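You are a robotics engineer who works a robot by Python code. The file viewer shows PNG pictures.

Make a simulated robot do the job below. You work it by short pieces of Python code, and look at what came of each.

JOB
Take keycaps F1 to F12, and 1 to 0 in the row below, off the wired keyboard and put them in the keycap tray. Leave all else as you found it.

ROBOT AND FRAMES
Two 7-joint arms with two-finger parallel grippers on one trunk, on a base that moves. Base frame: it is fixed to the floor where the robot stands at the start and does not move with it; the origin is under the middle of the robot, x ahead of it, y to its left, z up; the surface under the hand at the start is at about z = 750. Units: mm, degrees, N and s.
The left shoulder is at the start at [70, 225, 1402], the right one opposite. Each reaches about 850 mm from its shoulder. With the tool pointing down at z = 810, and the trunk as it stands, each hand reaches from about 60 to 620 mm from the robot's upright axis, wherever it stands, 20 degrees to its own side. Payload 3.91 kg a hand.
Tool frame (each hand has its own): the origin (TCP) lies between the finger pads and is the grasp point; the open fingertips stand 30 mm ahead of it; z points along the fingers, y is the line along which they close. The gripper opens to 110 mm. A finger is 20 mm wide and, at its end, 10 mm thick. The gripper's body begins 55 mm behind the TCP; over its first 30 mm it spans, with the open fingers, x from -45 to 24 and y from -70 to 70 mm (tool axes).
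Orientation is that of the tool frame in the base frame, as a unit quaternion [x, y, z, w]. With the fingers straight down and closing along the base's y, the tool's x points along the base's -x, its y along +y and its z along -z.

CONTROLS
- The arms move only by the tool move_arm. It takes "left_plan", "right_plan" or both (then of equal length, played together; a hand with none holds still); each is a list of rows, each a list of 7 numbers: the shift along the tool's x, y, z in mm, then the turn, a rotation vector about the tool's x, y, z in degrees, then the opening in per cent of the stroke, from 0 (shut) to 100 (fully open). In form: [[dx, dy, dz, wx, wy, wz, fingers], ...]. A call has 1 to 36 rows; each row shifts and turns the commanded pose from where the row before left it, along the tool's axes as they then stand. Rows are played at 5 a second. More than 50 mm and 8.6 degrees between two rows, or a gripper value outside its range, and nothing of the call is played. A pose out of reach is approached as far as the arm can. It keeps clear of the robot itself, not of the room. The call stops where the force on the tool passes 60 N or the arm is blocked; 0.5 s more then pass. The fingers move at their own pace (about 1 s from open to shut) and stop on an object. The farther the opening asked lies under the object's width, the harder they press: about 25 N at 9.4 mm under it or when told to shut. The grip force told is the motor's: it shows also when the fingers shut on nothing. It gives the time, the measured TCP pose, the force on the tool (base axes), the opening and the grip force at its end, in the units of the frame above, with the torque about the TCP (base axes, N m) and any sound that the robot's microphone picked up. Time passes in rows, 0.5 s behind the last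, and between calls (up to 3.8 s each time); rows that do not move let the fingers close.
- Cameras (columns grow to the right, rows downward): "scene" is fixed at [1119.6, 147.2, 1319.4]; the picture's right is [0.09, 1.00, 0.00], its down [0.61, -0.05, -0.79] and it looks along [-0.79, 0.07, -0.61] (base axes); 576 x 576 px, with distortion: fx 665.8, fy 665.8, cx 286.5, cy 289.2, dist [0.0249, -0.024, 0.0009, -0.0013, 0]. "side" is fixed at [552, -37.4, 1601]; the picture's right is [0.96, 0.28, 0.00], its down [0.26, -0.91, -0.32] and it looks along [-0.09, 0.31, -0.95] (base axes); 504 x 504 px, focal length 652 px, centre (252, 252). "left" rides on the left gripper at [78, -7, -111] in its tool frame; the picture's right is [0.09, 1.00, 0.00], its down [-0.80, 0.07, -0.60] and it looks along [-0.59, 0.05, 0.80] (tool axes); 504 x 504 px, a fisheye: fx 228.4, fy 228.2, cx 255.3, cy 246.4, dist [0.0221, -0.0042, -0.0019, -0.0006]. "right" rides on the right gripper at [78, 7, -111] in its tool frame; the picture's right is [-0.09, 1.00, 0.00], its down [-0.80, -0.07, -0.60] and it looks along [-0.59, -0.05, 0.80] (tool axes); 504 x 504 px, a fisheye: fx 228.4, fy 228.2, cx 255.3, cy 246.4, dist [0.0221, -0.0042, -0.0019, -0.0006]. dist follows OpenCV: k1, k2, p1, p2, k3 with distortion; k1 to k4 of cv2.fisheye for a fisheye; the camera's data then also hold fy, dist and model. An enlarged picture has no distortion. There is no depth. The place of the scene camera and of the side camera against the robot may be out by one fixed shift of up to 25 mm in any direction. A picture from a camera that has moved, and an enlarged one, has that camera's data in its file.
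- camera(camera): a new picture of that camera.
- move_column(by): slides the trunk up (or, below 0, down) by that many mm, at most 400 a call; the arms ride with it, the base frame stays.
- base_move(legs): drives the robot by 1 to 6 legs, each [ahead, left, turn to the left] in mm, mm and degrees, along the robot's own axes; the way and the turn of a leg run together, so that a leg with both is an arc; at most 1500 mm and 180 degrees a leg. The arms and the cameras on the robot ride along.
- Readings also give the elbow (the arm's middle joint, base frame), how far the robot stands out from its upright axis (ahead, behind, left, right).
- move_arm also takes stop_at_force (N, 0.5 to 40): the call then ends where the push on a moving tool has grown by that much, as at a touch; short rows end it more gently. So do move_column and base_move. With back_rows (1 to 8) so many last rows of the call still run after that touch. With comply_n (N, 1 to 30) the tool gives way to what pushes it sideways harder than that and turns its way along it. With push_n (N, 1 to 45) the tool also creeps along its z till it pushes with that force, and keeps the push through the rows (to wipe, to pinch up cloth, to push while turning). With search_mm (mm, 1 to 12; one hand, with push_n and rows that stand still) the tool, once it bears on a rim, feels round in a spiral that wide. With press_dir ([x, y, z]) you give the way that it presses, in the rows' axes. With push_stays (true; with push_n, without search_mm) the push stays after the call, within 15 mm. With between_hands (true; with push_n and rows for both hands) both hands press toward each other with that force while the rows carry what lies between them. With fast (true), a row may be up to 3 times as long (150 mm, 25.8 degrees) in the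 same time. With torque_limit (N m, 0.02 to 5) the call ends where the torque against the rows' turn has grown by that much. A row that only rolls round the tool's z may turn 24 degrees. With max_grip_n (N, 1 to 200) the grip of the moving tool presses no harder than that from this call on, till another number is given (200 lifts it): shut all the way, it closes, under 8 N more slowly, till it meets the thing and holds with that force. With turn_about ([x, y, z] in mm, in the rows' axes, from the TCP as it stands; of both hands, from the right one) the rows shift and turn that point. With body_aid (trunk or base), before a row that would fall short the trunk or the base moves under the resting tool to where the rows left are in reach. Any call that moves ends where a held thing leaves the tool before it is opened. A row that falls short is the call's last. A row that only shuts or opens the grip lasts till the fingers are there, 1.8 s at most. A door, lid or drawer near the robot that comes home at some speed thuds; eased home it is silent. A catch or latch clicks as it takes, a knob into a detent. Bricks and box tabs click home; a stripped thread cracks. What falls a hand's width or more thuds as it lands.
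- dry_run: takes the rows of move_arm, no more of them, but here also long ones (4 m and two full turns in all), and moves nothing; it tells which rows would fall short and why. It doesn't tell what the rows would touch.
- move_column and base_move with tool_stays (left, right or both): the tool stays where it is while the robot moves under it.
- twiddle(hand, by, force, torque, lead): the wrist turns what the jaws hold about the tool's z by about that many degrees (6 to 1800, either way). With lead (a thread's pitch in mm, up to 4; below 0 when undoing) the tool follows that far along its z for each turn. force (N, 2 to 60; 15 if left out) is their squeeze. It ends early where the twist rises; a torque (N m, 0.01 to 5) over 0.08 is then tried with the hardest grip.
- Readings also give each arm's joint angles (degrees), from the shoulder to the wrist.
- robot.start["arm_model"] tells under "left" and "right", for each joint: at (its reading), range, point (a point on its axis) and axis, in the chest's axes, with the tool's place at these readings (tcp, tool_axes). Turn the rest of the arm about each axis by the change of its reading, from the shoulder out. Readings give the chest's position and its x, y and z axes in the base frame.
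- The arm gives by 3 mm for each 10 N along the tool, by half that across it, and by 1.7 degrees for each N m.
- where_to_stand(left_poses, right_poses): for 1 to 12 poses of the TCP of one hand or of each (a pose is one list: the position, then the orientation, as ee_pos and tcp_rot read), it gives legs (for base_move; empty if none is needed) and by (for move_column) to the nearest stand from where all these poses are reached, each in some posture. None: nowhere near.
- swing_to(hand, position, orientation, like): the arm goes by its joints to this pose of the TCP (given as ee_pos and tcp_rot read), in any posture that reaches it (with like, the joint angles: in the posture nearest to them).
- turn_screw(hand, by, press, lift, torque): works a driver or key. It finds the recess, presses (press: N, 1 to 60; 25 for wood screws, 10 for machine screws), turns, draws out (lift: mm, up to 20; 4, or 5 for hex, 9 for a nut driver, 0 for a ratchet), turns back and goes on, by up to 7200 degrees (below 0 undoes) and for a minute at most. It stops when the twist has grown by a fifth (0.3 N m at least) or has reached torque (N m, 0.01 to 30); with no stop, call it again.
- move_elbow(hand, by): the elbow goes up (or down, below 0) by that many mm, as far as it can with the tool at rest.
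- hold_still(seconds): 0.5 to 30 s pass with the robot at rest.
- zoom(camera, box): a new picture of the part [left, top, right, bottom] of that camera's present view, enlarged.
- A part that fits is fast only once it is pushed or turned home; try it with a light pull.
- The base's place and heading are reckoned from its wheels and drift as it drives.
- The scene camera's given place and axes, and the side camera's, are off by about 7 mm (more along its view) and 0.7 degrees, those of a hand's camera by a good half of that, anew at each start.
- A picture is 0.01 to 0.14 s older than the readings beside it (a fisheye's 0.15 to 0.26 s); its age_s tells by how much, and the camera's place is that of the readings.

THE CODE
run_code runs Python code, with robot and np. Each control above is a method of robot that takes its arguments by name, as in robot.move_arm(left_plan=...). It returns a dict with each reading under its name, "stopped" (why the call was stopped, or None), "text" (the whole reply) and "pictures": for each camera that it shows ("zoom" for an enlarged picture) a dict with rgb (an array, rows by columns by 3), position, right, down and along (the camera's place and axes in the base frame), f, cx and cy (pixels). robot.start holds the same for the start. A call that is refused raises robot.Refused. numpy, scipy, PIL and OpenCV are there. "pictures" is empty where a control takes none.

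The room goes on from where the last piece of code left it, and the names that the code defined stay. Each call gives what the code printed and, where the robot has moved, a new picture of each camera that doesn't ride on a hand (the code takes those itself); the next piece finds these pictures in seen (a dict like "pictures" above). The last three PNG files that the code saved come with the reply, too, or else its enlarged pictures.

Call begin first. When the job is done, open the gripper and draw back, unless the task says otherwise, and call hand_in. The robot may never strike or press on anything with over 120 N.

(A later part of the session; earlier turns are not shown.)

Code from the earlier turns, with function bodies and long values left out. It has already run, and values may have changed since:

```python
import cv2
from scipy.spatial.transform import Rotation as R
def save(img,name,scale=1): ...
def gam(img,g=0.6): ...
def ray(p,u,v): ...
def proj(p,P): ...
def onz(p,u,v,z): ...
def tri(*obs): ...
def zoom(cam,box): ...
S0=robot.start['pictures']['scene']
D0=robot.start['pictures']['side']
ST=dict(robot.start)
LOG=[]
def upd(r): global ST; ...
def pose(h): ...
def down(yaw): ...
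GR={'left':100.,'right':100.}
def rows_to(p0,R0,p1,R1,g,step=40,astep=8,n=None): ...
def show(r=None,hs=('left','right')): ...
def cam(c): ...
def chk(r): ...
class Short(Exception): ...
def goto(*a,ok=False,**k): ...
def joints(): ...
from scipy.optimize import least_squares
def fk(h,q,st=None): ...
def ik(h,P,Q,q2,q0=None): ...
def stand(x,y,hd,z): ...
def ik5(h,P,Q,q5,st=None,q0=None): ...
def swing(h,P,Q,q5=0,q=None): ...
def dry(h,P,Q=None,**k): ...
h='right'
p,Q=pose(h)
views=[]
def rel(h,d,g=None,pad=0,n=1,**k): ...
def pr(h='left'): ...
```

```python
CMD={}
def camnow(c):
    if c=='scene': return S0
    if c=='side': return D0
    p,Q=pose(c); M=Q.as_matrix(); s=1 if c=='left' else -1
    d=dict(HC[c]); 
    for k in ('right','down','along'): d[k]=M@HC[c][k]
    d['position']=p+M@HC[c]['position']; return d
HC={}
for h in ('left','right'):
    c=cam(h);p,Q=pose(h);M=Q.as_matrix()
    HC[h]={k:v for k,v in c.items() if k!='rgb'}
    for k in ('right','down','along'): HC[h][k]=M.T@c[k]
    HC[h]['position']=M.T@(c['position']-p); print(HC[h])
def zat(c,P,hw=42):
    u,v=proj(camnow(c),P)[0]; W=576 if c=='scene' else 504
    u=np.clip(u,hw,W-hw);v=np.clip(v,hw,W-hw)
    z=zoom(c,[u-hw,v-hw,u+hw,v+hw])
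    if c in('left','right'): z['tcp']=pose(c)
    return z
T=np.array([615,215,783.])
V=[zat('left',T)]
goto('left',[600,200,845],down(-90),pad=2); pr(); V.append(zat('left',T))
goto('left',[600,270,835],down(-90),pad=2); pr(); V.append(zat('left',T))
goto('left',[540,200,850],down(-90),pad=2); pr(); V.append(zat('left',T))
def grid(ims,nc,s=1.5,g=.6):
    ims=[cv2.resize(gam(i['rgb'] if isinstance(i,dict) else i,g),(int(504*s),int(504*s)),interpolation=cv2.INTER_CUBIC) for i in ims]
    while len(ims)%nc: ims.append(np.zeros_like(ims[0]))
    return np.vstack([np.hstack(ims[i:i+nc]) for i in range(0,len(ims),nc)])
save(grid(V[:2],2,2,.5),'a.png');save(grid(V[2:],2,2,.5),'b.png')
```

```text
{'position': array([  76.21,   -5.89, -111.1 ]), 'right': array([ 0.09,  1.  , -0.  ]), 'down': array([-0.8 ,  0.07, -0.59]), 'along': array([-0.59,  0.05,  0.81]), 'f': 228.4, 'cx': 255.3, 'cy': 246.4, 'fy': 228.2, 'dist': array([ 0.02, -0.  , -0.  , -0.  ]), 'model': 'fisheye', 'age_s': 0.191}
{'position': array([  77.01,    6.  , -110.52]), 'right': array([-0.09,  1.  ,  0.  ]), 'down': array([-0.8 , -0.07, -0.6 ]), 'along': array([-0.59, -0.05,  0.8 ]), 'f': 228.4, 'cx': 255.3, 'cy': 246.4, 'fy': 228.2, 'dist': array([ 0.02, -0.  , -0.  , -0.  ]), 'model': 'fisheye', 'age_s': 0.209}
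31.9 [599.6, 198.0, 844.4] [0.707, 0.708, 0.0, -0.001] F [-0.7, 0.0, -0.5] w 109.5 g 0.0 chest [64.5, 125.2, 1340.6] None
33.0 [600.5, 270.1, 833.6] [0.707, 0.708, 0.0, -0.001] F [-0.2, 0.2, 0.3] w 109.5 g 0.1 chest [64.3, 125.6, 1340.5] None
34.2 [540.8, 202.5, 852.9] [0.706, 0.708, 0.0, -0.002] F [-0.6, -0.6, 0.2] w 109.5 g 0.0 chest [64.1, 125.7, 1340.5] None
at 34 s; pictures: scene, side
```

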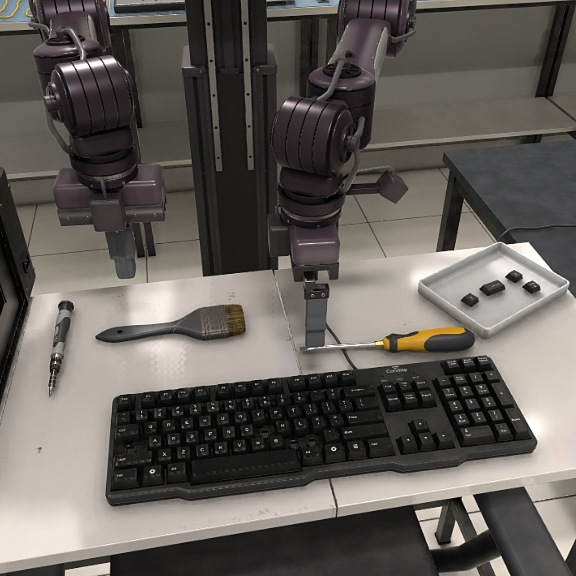

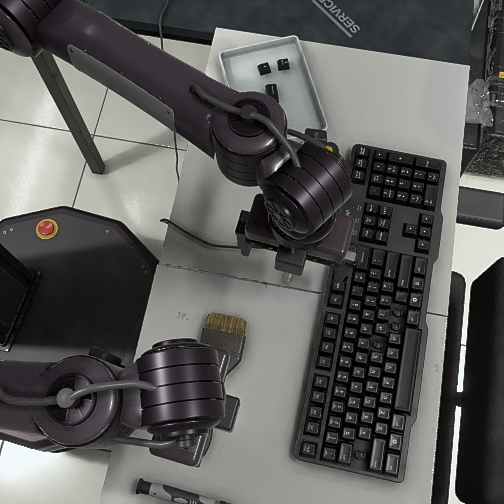

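View /workdir/runs/start0/a.png

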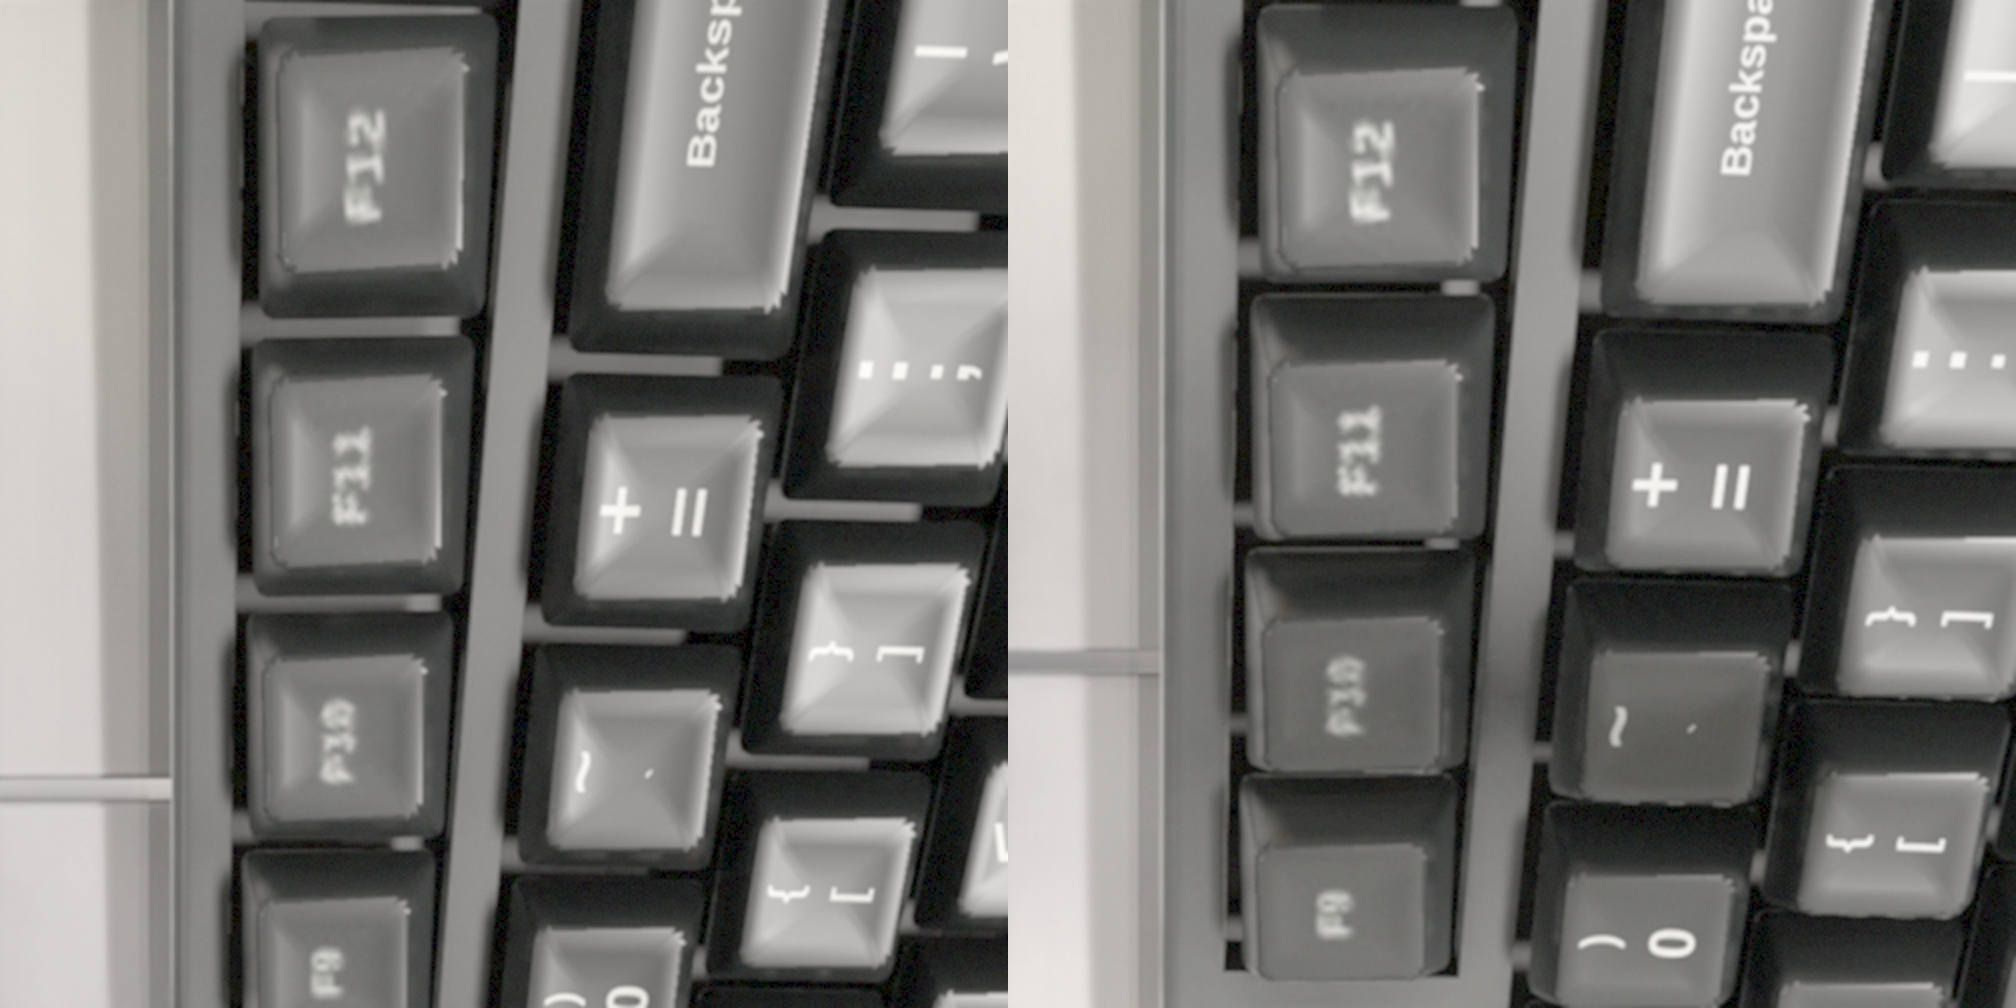

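View /workdir/runs/start0/b.png

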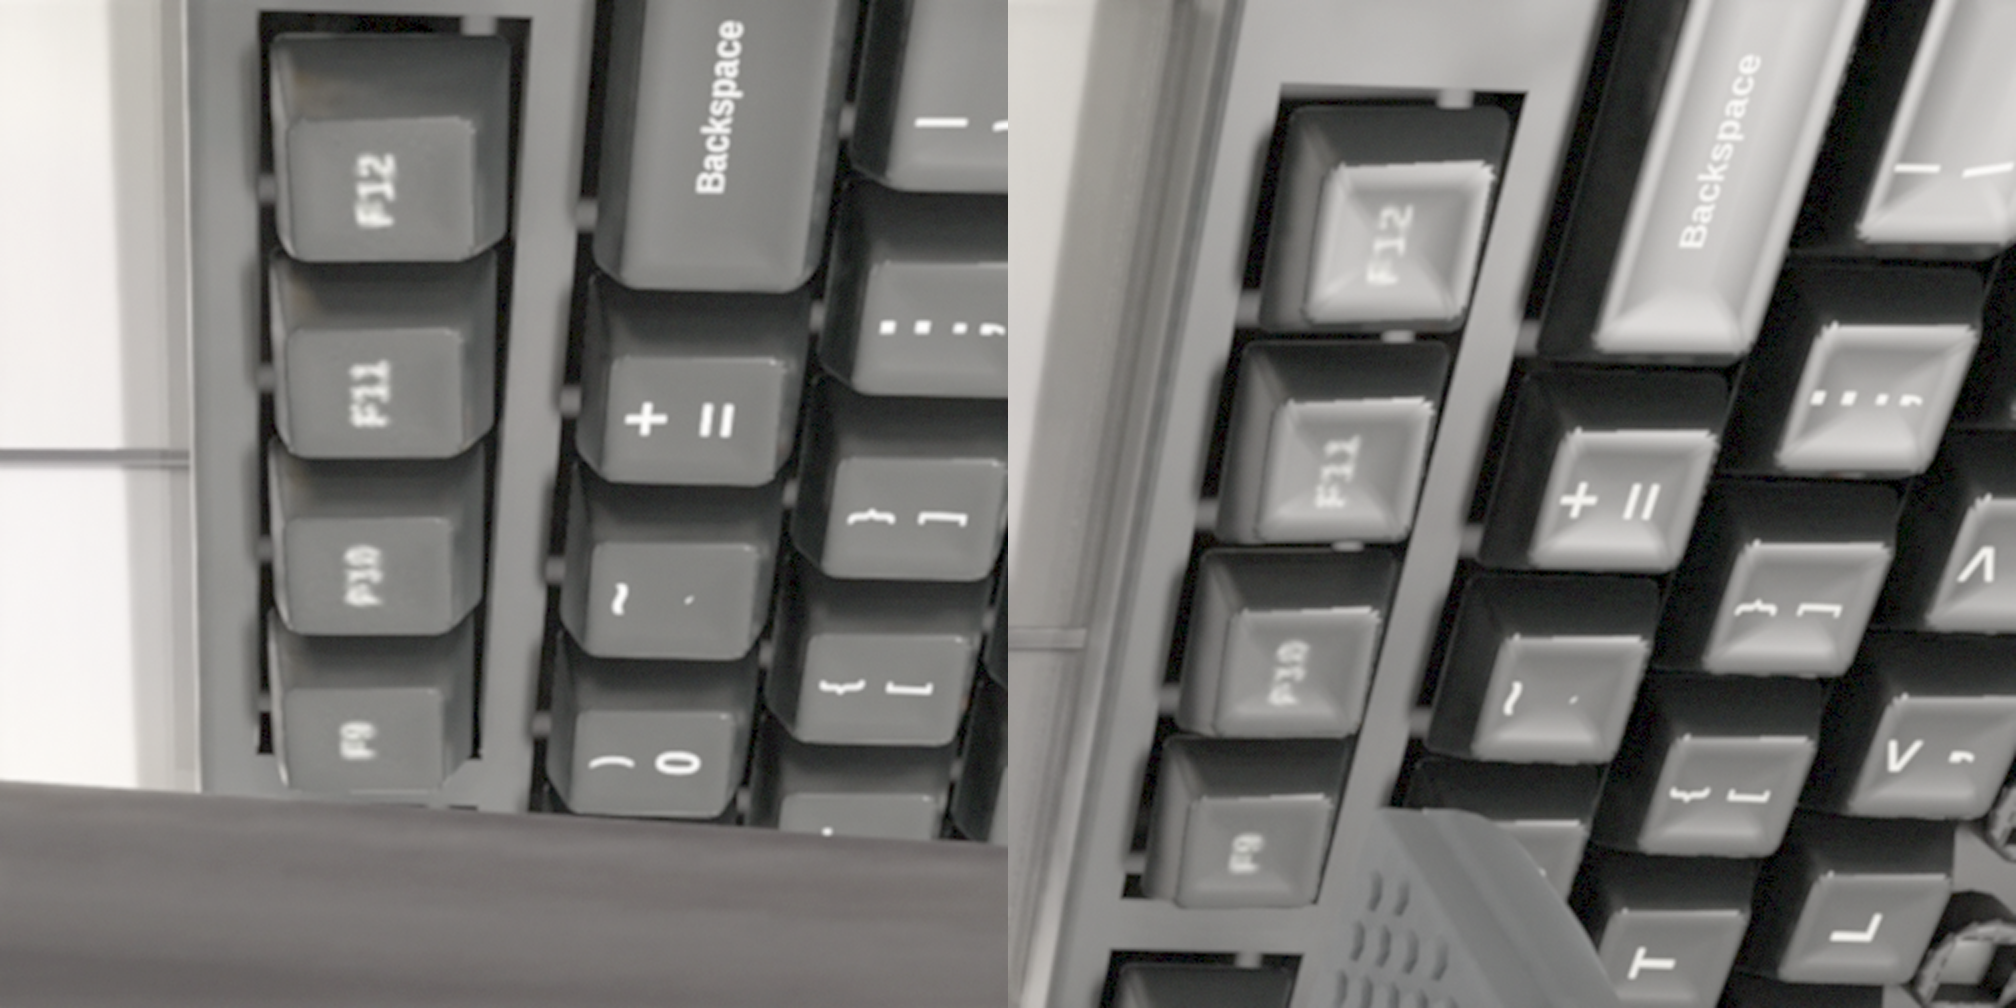

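```python
for v in V:
    p,Q=v['tcp']; print(Q.inv().apply(v['position']-p))
pts={
'F12 top b+':[(278,56),(269,74),(288,120),(320,167)],
'F12 top f+':[(468,47),(475,68),(476,116),(489,161)],
'F12 top f-':[(462,265),(471,262),(476,260),(454,320)],
'F12 top b-':[(280,272),(273,273),(291,261),(295,322)],
'F12 base b+':[(262,18),(250,5),(270,35),(284,107)],
'F12 base f+':[(499,14),(512,5),(512,35),(503,107)],
'F12 base f-':[(482,316),(496,282),None,None],
'F12 base b-':[(260,317),None,None,(250,330)],
'open b+':[None,None,(260,11),(273,83)],
'open f+':[None,None,(533,17),(520,94)],
'open b-':[None,(217,970),(258,753),(113,897)],
'open f-':[None,(449,975),(483,759),(310,905)],
'= b+':[(590,416),(612,400),(612,357),(560,430)],
'= f+':[(765,420),(804,401),(790,359),(712,431)],
'= f-':[(735,599),(782,572),(779,485),(669,571)],
'= b-':[(573,600),(595,571),(603,483),(520,568)],
'= base b+':[(566,374),(588,328),(590,270),(515,368)],
'= base f+':[(783,378),(828,334),None,(723,376)],
'] b+':[(808,563),(857,537),(838,458),(737,543)],
'] f+':[(972,565),None,(1005,461),(884,544)],
'] f-':[(934,735),None,(985,580),(835,676)],
'] b-':[(778,735),(830,697),(820,578),(694,674)],
'] base b+':[(779,520),(820,466),None,(708,479)],
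'=leg':[(620,510),(646,485),(646,419),(571,499)],
'~leg':[(583,772),(611,726),(620,599),(504,698)],
'0leg':[None,(663,943),(678,763),None],
'F9leg':[(325,972),(327,914),(358,741),(237,853)],
'F12leg':[(365,166),(364,171),(376,190),(382,244)],
'seam':[(168,788),(150,661),(188,457),(78,638)],
}
for k,o in pts.items():
    X,e=tri(*[(v,a[0]/2-.25,a[1]/2-.25) for v,a in zip(V,o) if a]); print(k,X,np.round(e,2))
```

```text
[  76.21   -5.89 -111.1 ]
[  78.57   -6.15 -111.28]
[  77.66   -6.05 -110.18]
[  79.13   -6.98 -108.56]
F12 top b+ [596.02 245.72 776.66] [0.54 0.58 0.62 1.25]
F12 top f+ [609.72 247.32 776.48] [0.59 0.65 0.7  1.4 ]
F12 top f- [611.07 234.97 776.79] [0.68 0.64 0.82 1.54]
F12 top b- [597.3  233.45 777.06] [0.56 0.93 0.68 1.48]
F12 base b+ [594.38 248.53 769.11] [0.8  0.54 0.79 1.37]
F12 base f+ [612.34 250.22 769.24] [0.58 0.63 0.71 1.35]
F12 base f- [614.14 232.25 772.16] [0.1 0.1]
F12 base b- [596.64 230.89 765.56] [0.02 0.02]
open b+ [592.5  250.94 770.14] [0.89 0.89]
open f+ [612.86 252.04 769.87] [0.73 0.73]
open b- [597.73 173.05 769.09] [1.04 0.55 1.5 ]
open f- [618.25 174.24 769.16] [0.81 0.54 1.32]
= b+ [622.76 226.68 776.95] [0.6  0.68 0.67 1.44]
= f+ [636.71 227.54 776.25] [0.76 0.64 0.86 1.69]
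= f- [637.61 215.21 776.79] [0.32 0.85 0.74 1.62]
= b- [623.71 214.18 777.05] [0.65 0.78 0.68 1.6 ]
= base b+ [621.27 229.22 768.48] [0.85 0.69 0.91 1.66]
= base f+ [640.39 230.23 765.93] [0.37 0.91 0.71]
] b+ [642.53 218.3  776.82] [0.78 0.87 0.86 1.56]
] f+ [655.64 219.54 776.86] [1.24 0.91 1.5 ]
] f- [656.54 207.08 777.07] [0.96 0.83 1.4 ]
] b- [643.32 205.83 777.18] [0.65 0.89 0.81 1.57]
] base b+ [642.27 220.72 766.49] [0.43 1.17 1.09]
=leg [626.36 220.66 776.51] [0.72 0.71 0.76 1.59]
~leg [627.06 201.49 776.39] [0.72 0.7  0.82 1.64]
0leg [634.74 182.61 777.28] [0.31 0.31]
F9leg [606.44 182.98 776.43] [0.52 0.74 0.79 1.66]
F12leg [603.03 240.22 776.45] [0.61 0.63 0.73 1.43]
seam [590.47 194.4  753.97] [1.01 0.58 1.15 1.71]
at 34 s; pictures: none, as the robot has not moved
```

```python
def settle(s=0.5): return upd(robot.hold_still(seconds=s))
settle(); pr()
c=cam('left');p,Q=pose('left');print(Q.inv().apply(c['position']-p))
rel('left',[0,0,0],g=15,pad=4); settle(); pr()
c=cam('left');p,Q=pose('left');print(Q.inv().apply(c['position']-p))
OFF=np.array([-11,19,3.])
a=zat('scene',pose('right')[0]+[0,0,-20]+OFF,30); b=zat('scene',pose('left')[0]+[0,0,-20]+OFF,30)
c1=zat('left',pose('left')[0]+[0,0,-25],42)
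save(grid([a,b,c1],3,1.2,.7),'a.png')
```

```text
34.7 [540.6, 202.6, 853.0] [0.706, 0.708, 0.0, -0.002] F [-0.5, -0.1, 0.2] w 109.5 g 0.1 chest [65.1, 125.6, 1342.0] None
[  79.23   -6.88 -108.56]
37.6 [540.1, 202.5, 851.7] [0.709, 0.706, 0.001, 0.001] F [0.0, 0.7, -0.5] w 16.8 g 0.1 chest [65.1, 125.6, 1342.0] None
[  78.97   -6.52 -112.62]
at 38 s; pictures: scene, side, a.png
```

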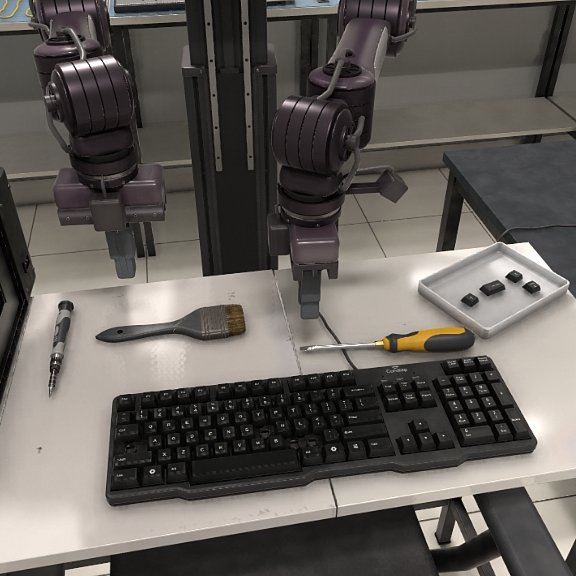

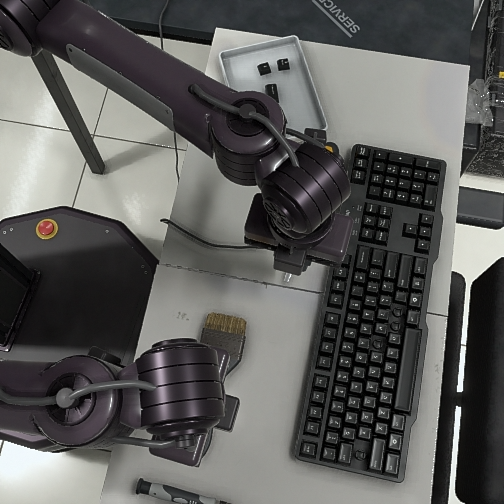

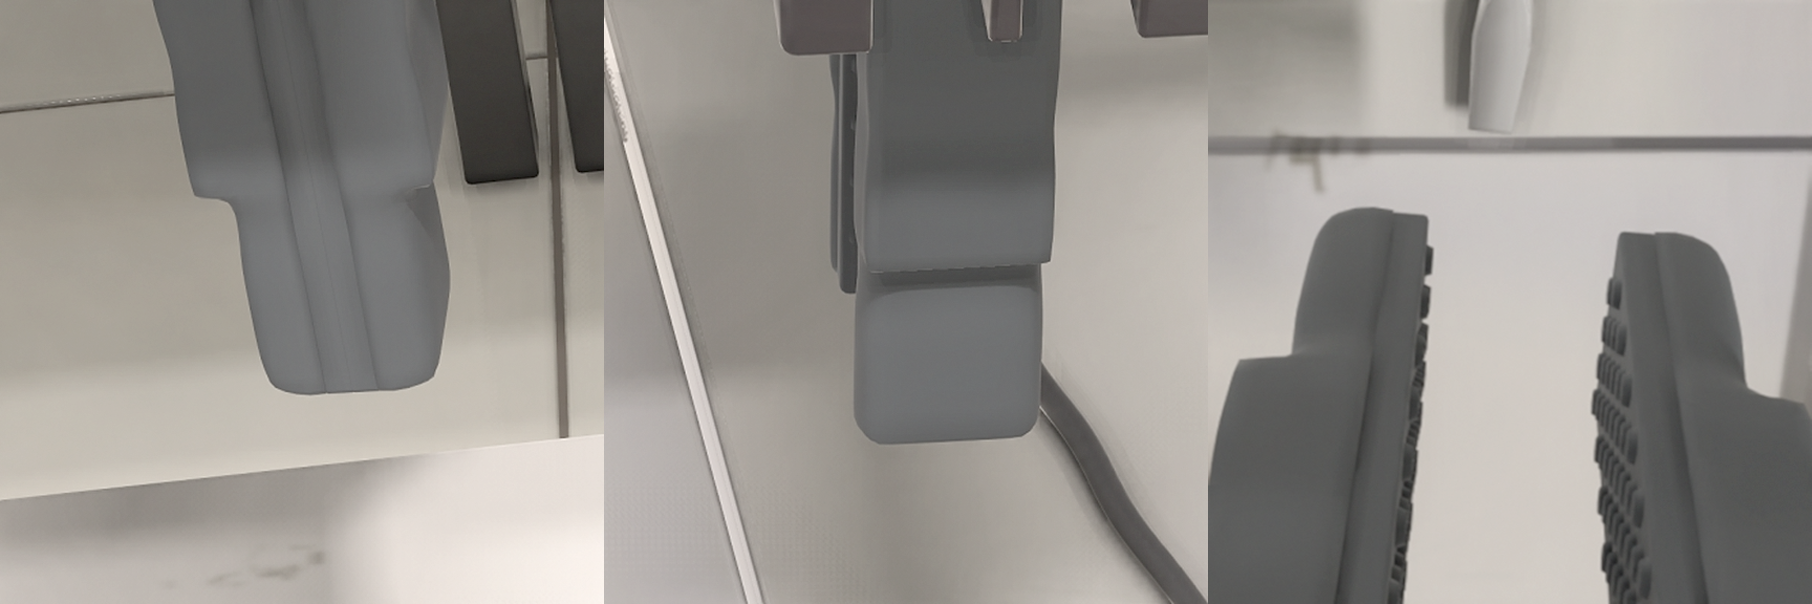

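```python
goto('left',[480,330,860],down(-86.6),pad=2); pr(); joints()
REFZ=[]
for (u,v) in [(325,440),(380,450),(335,380),(390,390),(348,320),(400,330),(360,260),(410,270),(372,195),(420,205)]:
    REFZ.append(zoom('side',[u-42,v-42,u+42,v+42]))
BEFORE=dict(scene=zoom('scene',[90,220,576,576-0]) if False else cam('scene'),side=cam('side'))
def ortho(p,org,Rk,xr,yr,res=5,w=0.):
    xs=np.arange(xr[0],xr[1],1/res); ys=np.arange(yr[0],yr[1],1/res)
    X,Y=np.meshgrid(xs,ys,indexing='ij')   # rows: X (to the front), cols: Y
    P=org+np.stack([X.ravel(),Y.ravel(),np.full(X.size,w)],1)@Rk.T
    uv=proj(p,P).astype(np.float32).reshape(*X.shape,2)
    im=cv2.remap(p['rgb'],uv[...,0],uv[...,1],cv2.INTER_LINEAR)
    H,W=p['rgb'].shape[:2]
    m=np.minimum(np.minimum(uv[...,0],W-1-uv[...,0]),np.minimum(uv[...,1],H-1-uv[...,1]))
    return im,m
a=onz(D0,308,450,780);b=onz(D0,343,259,780); print(a,b,np.degrees(np.arctan2(-(b-a)[0],(b-a)[1])))
Rs=R.from_euler('z',np.arctan2(-(b-a)[0],(b-a)[1])).as_matrix(); Os=a.copy()
XR=(-25,125);YR=(-25,345)
def mosaic(Z,O,Rm,xr=XR,yr=YR):
    best=None
    for z in Z:
        im,m=ortho(z,O,Rm,xr,yr)
        if best is None: best,bm=im,m
        else: s=m>bm; best[s]=im[s]; bm=np.maximum(bm,m)
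    return best
REF=mosaic(REFZ,Os,Rs); print(REF.shape)
save(gam(REF,.6),'a.png')
```

```text
39.6 [479.4, 329.0, 859.9] [0.686, 0.728, -0.003, -0.001] F [-0.2, 0.0, 0.2] w 16.8 g 0.0 chest [64.6, 126.1, 1342.0] None
  left [-6.0, -1.8, 1.7, 100.8, -17.2, -95.1, -71.0] elbow [118.8, 342.1, 1042.8]
  right [-2.7, -1.6, -10.4, 99.9, -14.1, -97.7, 23.9] elbow [136.2, -89.0, 1040.8]
[608.88   8.67 780.  ] [592.39 256.25 780.  ] 3.8086791994462277
(750, 1850, 3)
at 40 s; pictures: scene, side, a.png
```

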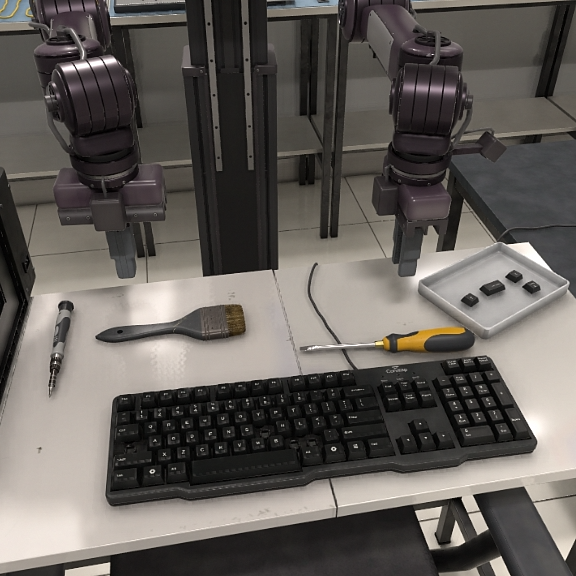

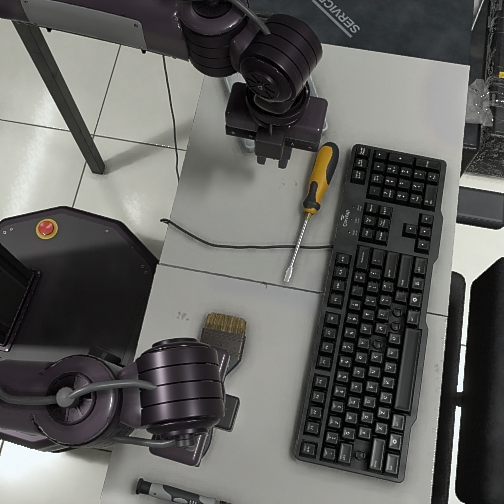

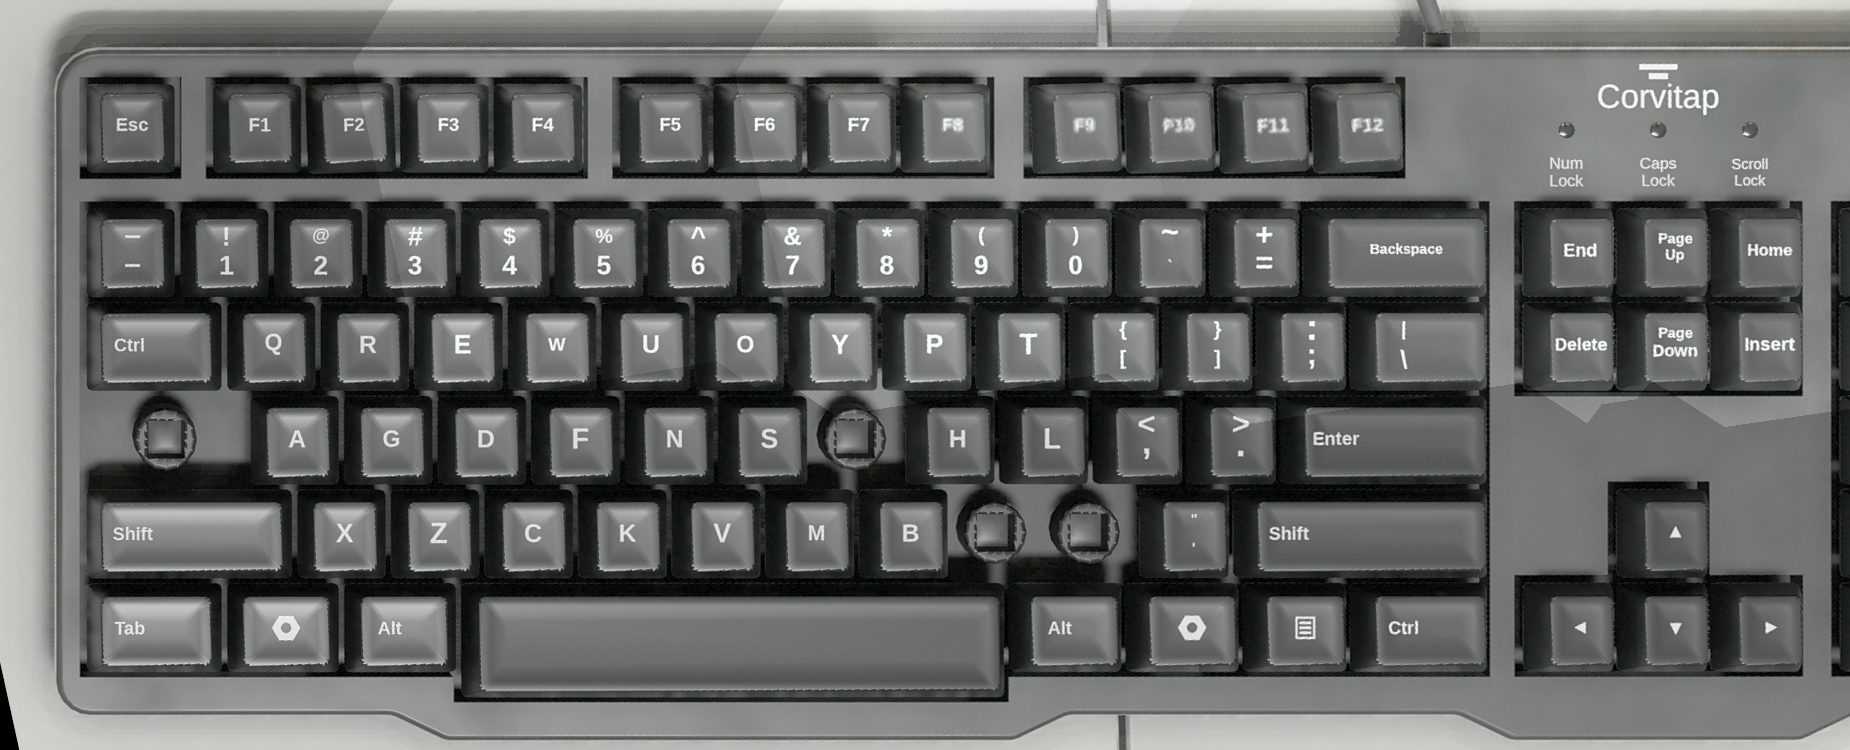

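```python
SC=94.33/19.05
def px2k(c,r_): return np.array([(r_-128.5)/SC,(c-132)/SC,0.])
KEY={}
for i,c_ in enumerate([259.5,354,448,542.5,670,764.5,858.5,953,1084,1178.5,1273,1367.5]): KEY['F%d'%(i+1)]=px2k(c_,128.5)
for i,n_ in enumerate('1234567890'): KEY[n_]=px2k(226.3+94.33*i,253)
LEG={k:(v[1]*SC+132,125 if k[0]=='F' else 251) for k,v in KEY.items()}
LEG.update({'Esc':(132,125),'-':(132,251),'~':(1170,245),'=':(1264,250),'Bk':(1406,249),'Ctrl':(130,345),'End':(1580,250),'PgUp':(1675,247),'Home':(1769,250),'Del':(1580,345),'PgDn':(1675,342),'Ins':(1769,345),'\\':(1404,345),'Enter':(1336,439),'Sh':(133,534),'ShR':(1289,534)})
for i,n_ in enumerate(['Q','R','E','W','U','O','Y','P','T','[',']',';']): LEG[n_]=(273.5+94.4*i,345)
for i,n_ in enumerate(['A','G','D','Fl','N','S',None,'H','L','<','>']):
    if n_: LEG[n_]=(297+94.4*i,439)
for i,n_ in enumerate('XZCKVMB'): LEG[n_]=(344.5+94.3*i,534)
def hp(im):
    g=cv2.cvtColor(im,cv2.COLOR_RGB2GRAY).astype(np.float32); g=cv2.GaussianBlur(g,(0,0),0.9)
    return g-cv2.morphologyEx(g,cv2.MORPH_OPEN,np.ones((9,9),np.uint8))
REFH=hp(REF)
GONE=set()
KB={'R':R.from_euler('z',3.4,degrees=True)}
KB['o']=np.array([603.5,240.4,776.7])-KB['R'].apply(KEY['F12'])
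def k2w(P): return KB['o']+KB['R'].apply(P)
def w2k(P): return KB['R'].inv().apply(np.asarray(P)-KB['o'])
def camK(p):
    d=dict(p); d['position']=w2k(p['position'])
    for k in ('right','down','along'): d[k]=KB['R'].inv().apply(p[k])
    return d
def warp_ref(pk,c0,r0,hw,hh):
    C,Rr=np.meshgrid(np.arange(c0-hw,c0+hw+1),np.arange(r0-hh,r0+hh+1))
    P=np.stack([(Rr.ravel()-128.5)/SC,(C.ravel()-132)/SC,np.full(C.size,-0.3)],1)
    uv=proj(pk,P).astype(np.float32).reshape(*C.shape,2)
    return cv2.remap(pk['rgb'],uv[...,0],uv[...,1],cv2.INTER_LINEAR)
def match(pk,search=8,thr=.7,skip=()):
    out=[];H,W=pk['rgb'].shape[:2];s=int(search*SC)
    for n,(c0,r0) in LEG.items():
        if n in GONE or n in skip: continue
        c0=int(round(c0));r0=int(round(r0));P=px2k(c0,r0)+[0,0,-.3]
        if (P-pk['position'])@pk['along']<=0: continue
        u,v=proj(pk,P)[0]
        if not(15<u<W-15 and 15<v<H-15): continue
        tw,th=(22,26) if n not in('Bk',) else (40,20)
        T=REFH[r0-th:r0+th+1,c0-tw:c0+tw+1]
        I=hp(warp_ref(pk,c0,r0,tw+s,th+s))
        m=cv2.matchTemplate(I,T,cv2.TM_CCOEFF_NORMED);_,mx,_,(j,i)=cv2.minMaxLoc(m)
        if mx<thr or not(0<i<2*s and 0<j<2*s): continue
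        di=.5*(m[i-1,j]-m[i+1,j])/(m[i-1,j]-2*m[i,j]+m[i+1,j]);dj=.5*(m[i,j-1]-m[i,j+1])/(m[i,j-1]-2*m[i,j]+m[i,j+1])
        Pq=px2k(c0+j+dj-s,r0+i+di-s)+[0,0,-.3]
        out.append((n,P,proj(pk,Pq)[0],mx))
    return out
def moved(pk,x):
    d=dict(pk);d['position']=pk['position']+x[:3];Q=R.from_rotvec(np.radians(x[3:]))
    for k in ('right','down','along'): d[k]=Q.apply(pk[k])
    return d
def locate(ps,search=8,rs=0.5,verbose=False,skip=()):
    # ps: pictures from one camera place; returns correction x (K frame) and corrected pictures
    if isinstance(ps,dict): ps=[ps]
    pks=[camK(p) for p in ps];x=np.zeros(6)
    for it,sr in enumerate((search,1.5)):
        ms=[match(moved(pk,x),sr,skip=skip) for pk in pks]
        if sum(map(len,ms))<4: return None
        def res(x):
            o=[]
            for pk,m in zip(pks,ms):
                if m: 
                    Ps=np.array([a[1] for a in m]);sc=np.linalg.norm(Ps-pk['position'],axis=1)[:,None]/pk['f']
                    o.append(((proj(moved(pk,x),Ps)-np.array([a[2] for a in m]))*sc).ravel())
            return np.concatenate(o)
        s=least_squares(lambda x:np.r_[res(x)/.15,x[3:]/np.array([rs,rs,3]),x[:3]/20],x,loss='soft_l1');x=s.x
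    e=np.linalg.norm(res(x).reshape(-1,2),axis=1);names=[a[0] for m in ms for a in m]
    if verbose: print('n',len(e),'med',np.median(e).round(2),'x',x,'out',[(n,round(v,1)) for n,v in zip(names,e) if v>.5])
    return dict(x=x,pk=[moved(pk,x) for pk in pks],e=dict(zip(names,e)))
for v in V: locate(v,verbose=True)
for c,z in views: locate(z,verbose=True)
```

```text
n 10 med 0.02 x [-0.48 -0.19 -0.96  0.14  0.12 -0.12] out []
n 11 med 0.01 x [-0.18  0.15 -0.67  0.12  0.12 -0.04] out []
n 11 med 0.02 x [ 0.51  0.06  0.44  0.28  0.11 -0.08] out []
n 14 med 0.04 x [ 0.07 -0.95  1.26  0.06 -0.03 -0.03] out []
n 17 med 0.02 x [ 0.69 -2.17  0.17  0.45  0.22  0.05] out []
n 22 med 0.02 x [-0.08 -0.91  0.18  0.11  0.02 -0.14] out []
at 40 s; pictures: none, as the robot has not moved
```

```python
def nomcam(h):
    s=1 if h=='left' else -1
    d=dict(HC[h]); d['position']=np.array([78,-7.*s,-111]); return d
def toolcam(z,h='left'):
    # the zoom's camera data in tool axes; rotation from a plain picture taken at the same rest
    c=z['full']; A=np.stack([c['right'],c['down'],c['along']],1); B=np.stack([HCN[h][k] for k in('right','down','along')],1)
    M=B@A.T; d=dict(z); d['position']=HCN[h]['position'].copy()
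    for k in('right','down','along'): d[k]=M@z[k]
    return d
HCN={h:nomcam(h) for h in('left','right')}
np.set_printoptions(precision=4); print(HCN['left']); np.set_printoptions(precision=2)
def ztool(h,Pt,hw=42,full=None):
    u,v=proj(HCN[h],Pt)[0]; z=zoom(h,[u-hw,v-hw,u+hw,v+hw]); z['full']=full or cam(h); return toolcam(z,h)
def draw(im,p,segs,s,col=(255,0,0)):
    for a,b in segs:
        uv=(proj(p,[a,b])+.5)*s-.5
        cv2.line(im,tuple(np.round(uv[0]*16).astype(int)),tuple(np.round(uv[1]*16).astype(int)),col,1,cv2.LINE_AA,4)
def fsegs(w):
    o=[]
    for s in(-1,1):
        y=s*w/2;o+=[([10,y,30],[10,y,0]),([10,y,30],[-10,y,30]),([10,y,30],[10,y+s*10,30]),([10,y+s*10,30],[10,y+s*10,10])]
    return o
FZ=[]
goto('left',[480,330,860],down(-86.6),g=15,pad=3)
FZ.append((ST['left_gripper_width'],ztool('left',[10,0,25],30)))
rel('left',[0,0,0],g=100,pad=6);f_=cam('left')
FZ.append((ST['left_gripper_width'],ztool('left',[10,-55,25],30,f_)));FZ.append((ST['left_gripper_width'],ztool('left',[10,55,25],30,f_)))
rel('left',[0,0,0],g=0,pad=8,max_grip_n=10)
FZ.append((ST['left_gripper_width'],ztool('left',[10,0,25],30)))
ims=[]
for w,z in FZ:
    im=cv2.resize(gam(z['rgb'],.7),None,fx=1.5,fy=1.5,interpolation=cv2.INTER_CUBIC);draw(im,z,fsegs(w),1.5);ims.append(im);print(w,z['rgb'].shape)
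save(np.vstack([np.hstack(ims[:2]),np.hstack(ims[2:])]),'a.png')
```

```text
{'position': array([  78.,   -7., -111.]), 'right': array([ 0.0893,  0.996 , -0.0012]), 'down': array([-0.8024,  0.0712, -0.5926]), 'along': array([-0.5902,  0.0539,  0.8056]), 'f': 228.4, 'cx': 255.3, 'cy': 246.4, 'fy': 228.2, 'dist': array([ 0.0221, -0.0042, -0.0019, -0.0006]), 'model': 'fisheye', 'age_s': 0.191}
16.8 (504, 504, 3)
110.1 (504, 504, 3)
110.1 (504, 504, 3)
0.1 (504, 504, 3)
at 50 s; pictures: scene, side, a.png
```

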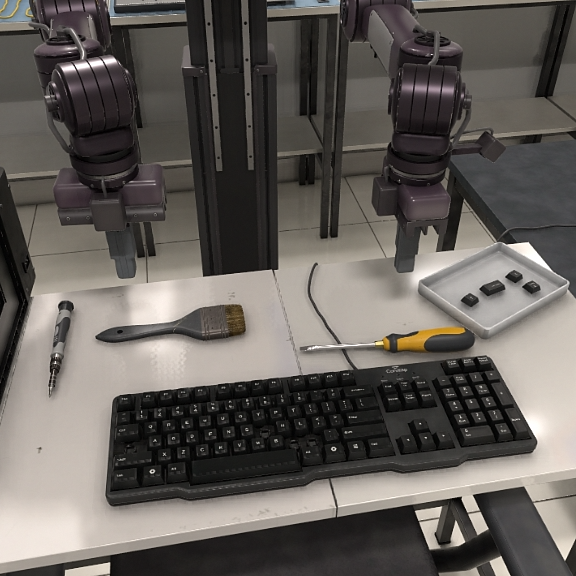

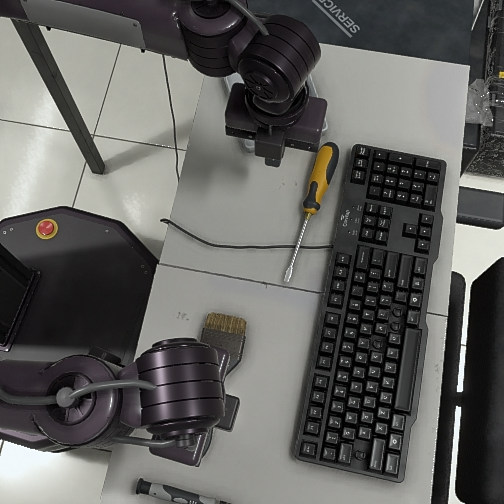

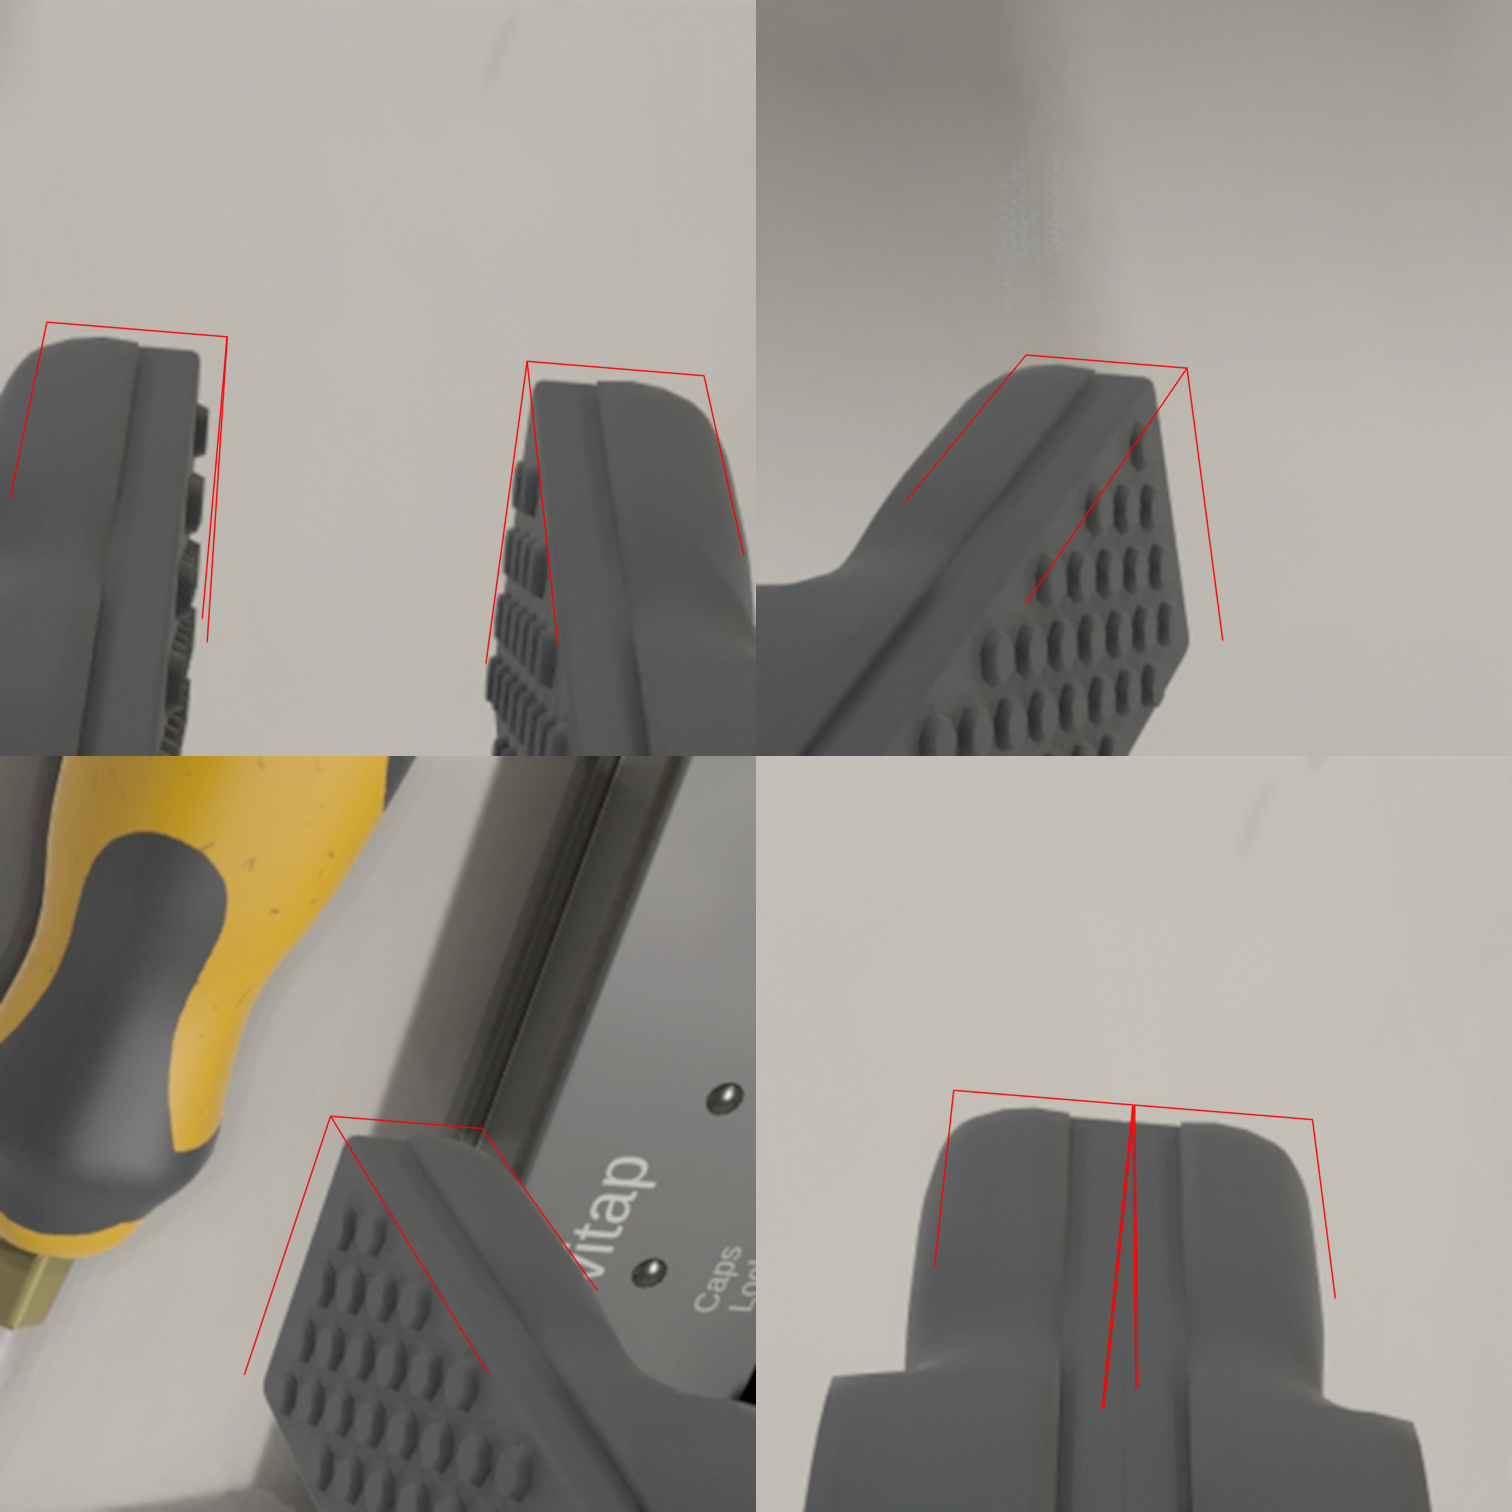

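```python
HCN['left']['position']=np.array([78.,-6.5,-111.])
BOX=[165,70,345,250]
ZT={}
def zcal(h):
    z=zoom(h,BOX); z['full']=cam(h); t=toolcam(z,h); ZT[h]=np.stack([t[k] for k in('right','down','along')],1)
zcal('left')
def tcpK(h='left',verbose=False,search=8,skip=()):
    z=zoom(h,BOX); L=locate(z,search=search,verbose=verbose,skip=skip)
    if L is None: raise Short('no match')
    pk=L['pk'][0]; M=np.stack([pk[k] for k in('right','down','along')],1)@ZT[h].T
    Q=R.from_matrix(M); p=pk['position']-Q.apply(HCN[h]['position'])
    global LASTL; LASTL=L
    return p+Q.apply([0,0,30]),Q     # fingertip centre, K frame
QK0=down(-90)
def ang(Q,Q0=QK0): return np.degrees((Q*Q0.inv()).as_rotvec())
def tipw(h='left'):
    p,Q=pose(h); return p+Q.apply([0,0,30])
def gotoK(h,T,Qk=QK0,**k):
    Q=KB['R']*Qk; return goto(h,k2w(T)-Q.apply([0,0,30]),Q,**k)
def servo(T,Qk=QK0,h='left',tol=.3,nmax=4,verbose=True,search=8):
    for i in range(nmax+1):
        t,Q=tcpK(h,search=search); e=np.array(T)-t; a=ang(Q,Qk)
        if verbose: print('  tip',t,'ang',a)
        if (np.abs(e).max()<tol and np.abs(a).max()<.5) or i==nmax: return t,Q
        Q1=Qk if np.abs(a).max()>.3 else Q
        p0=t-Q.apply([0,0,30]);p1=np.array(T)-Q1.apply([0,0,30])
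        chk(upd(robot.move_arm(**{h+'_plan':rows_to(p0,Q,p1,Q1,GR[h],step=20)+[[0,0,0,0,0,0,float(GR[h])]]*3})))
gotoK('left',[-1,273,25],pad=3); pr()
servo([-1,273,8])
print(w2k(tipw()))
```

```text
51.7 [600.1, 263.0, 828.9] [0.686, 0.728, 0.002, 0.0] F [0.2, 0.4, 1.0] w 0.1 g 12.1 chest [65.9, 124.7, 1341.2] None
  tip [ -1.59 272.59  22.18] ang [ 0.13 -0.03 -0.13]
  tip [  0.23 273.45   9.04] ang [ 0.12 -0.05 -0.15]
  tip [ -1.4  272.63   8.14] ang [ 0.12 -0.1  -0.16]
  tip [ -1.28 272.83   9.46] ang [ 0.08  0.01 -0.17]
  tip [ -1.3  272.74   7.45] ang [ 0.1  -0.07 -0.16]
[ -0.75 271.84   8.5 ]
at 55 s; pictures: scene, side, 168_zoom.png, 170_zoom.png, 172_zoom.png
```

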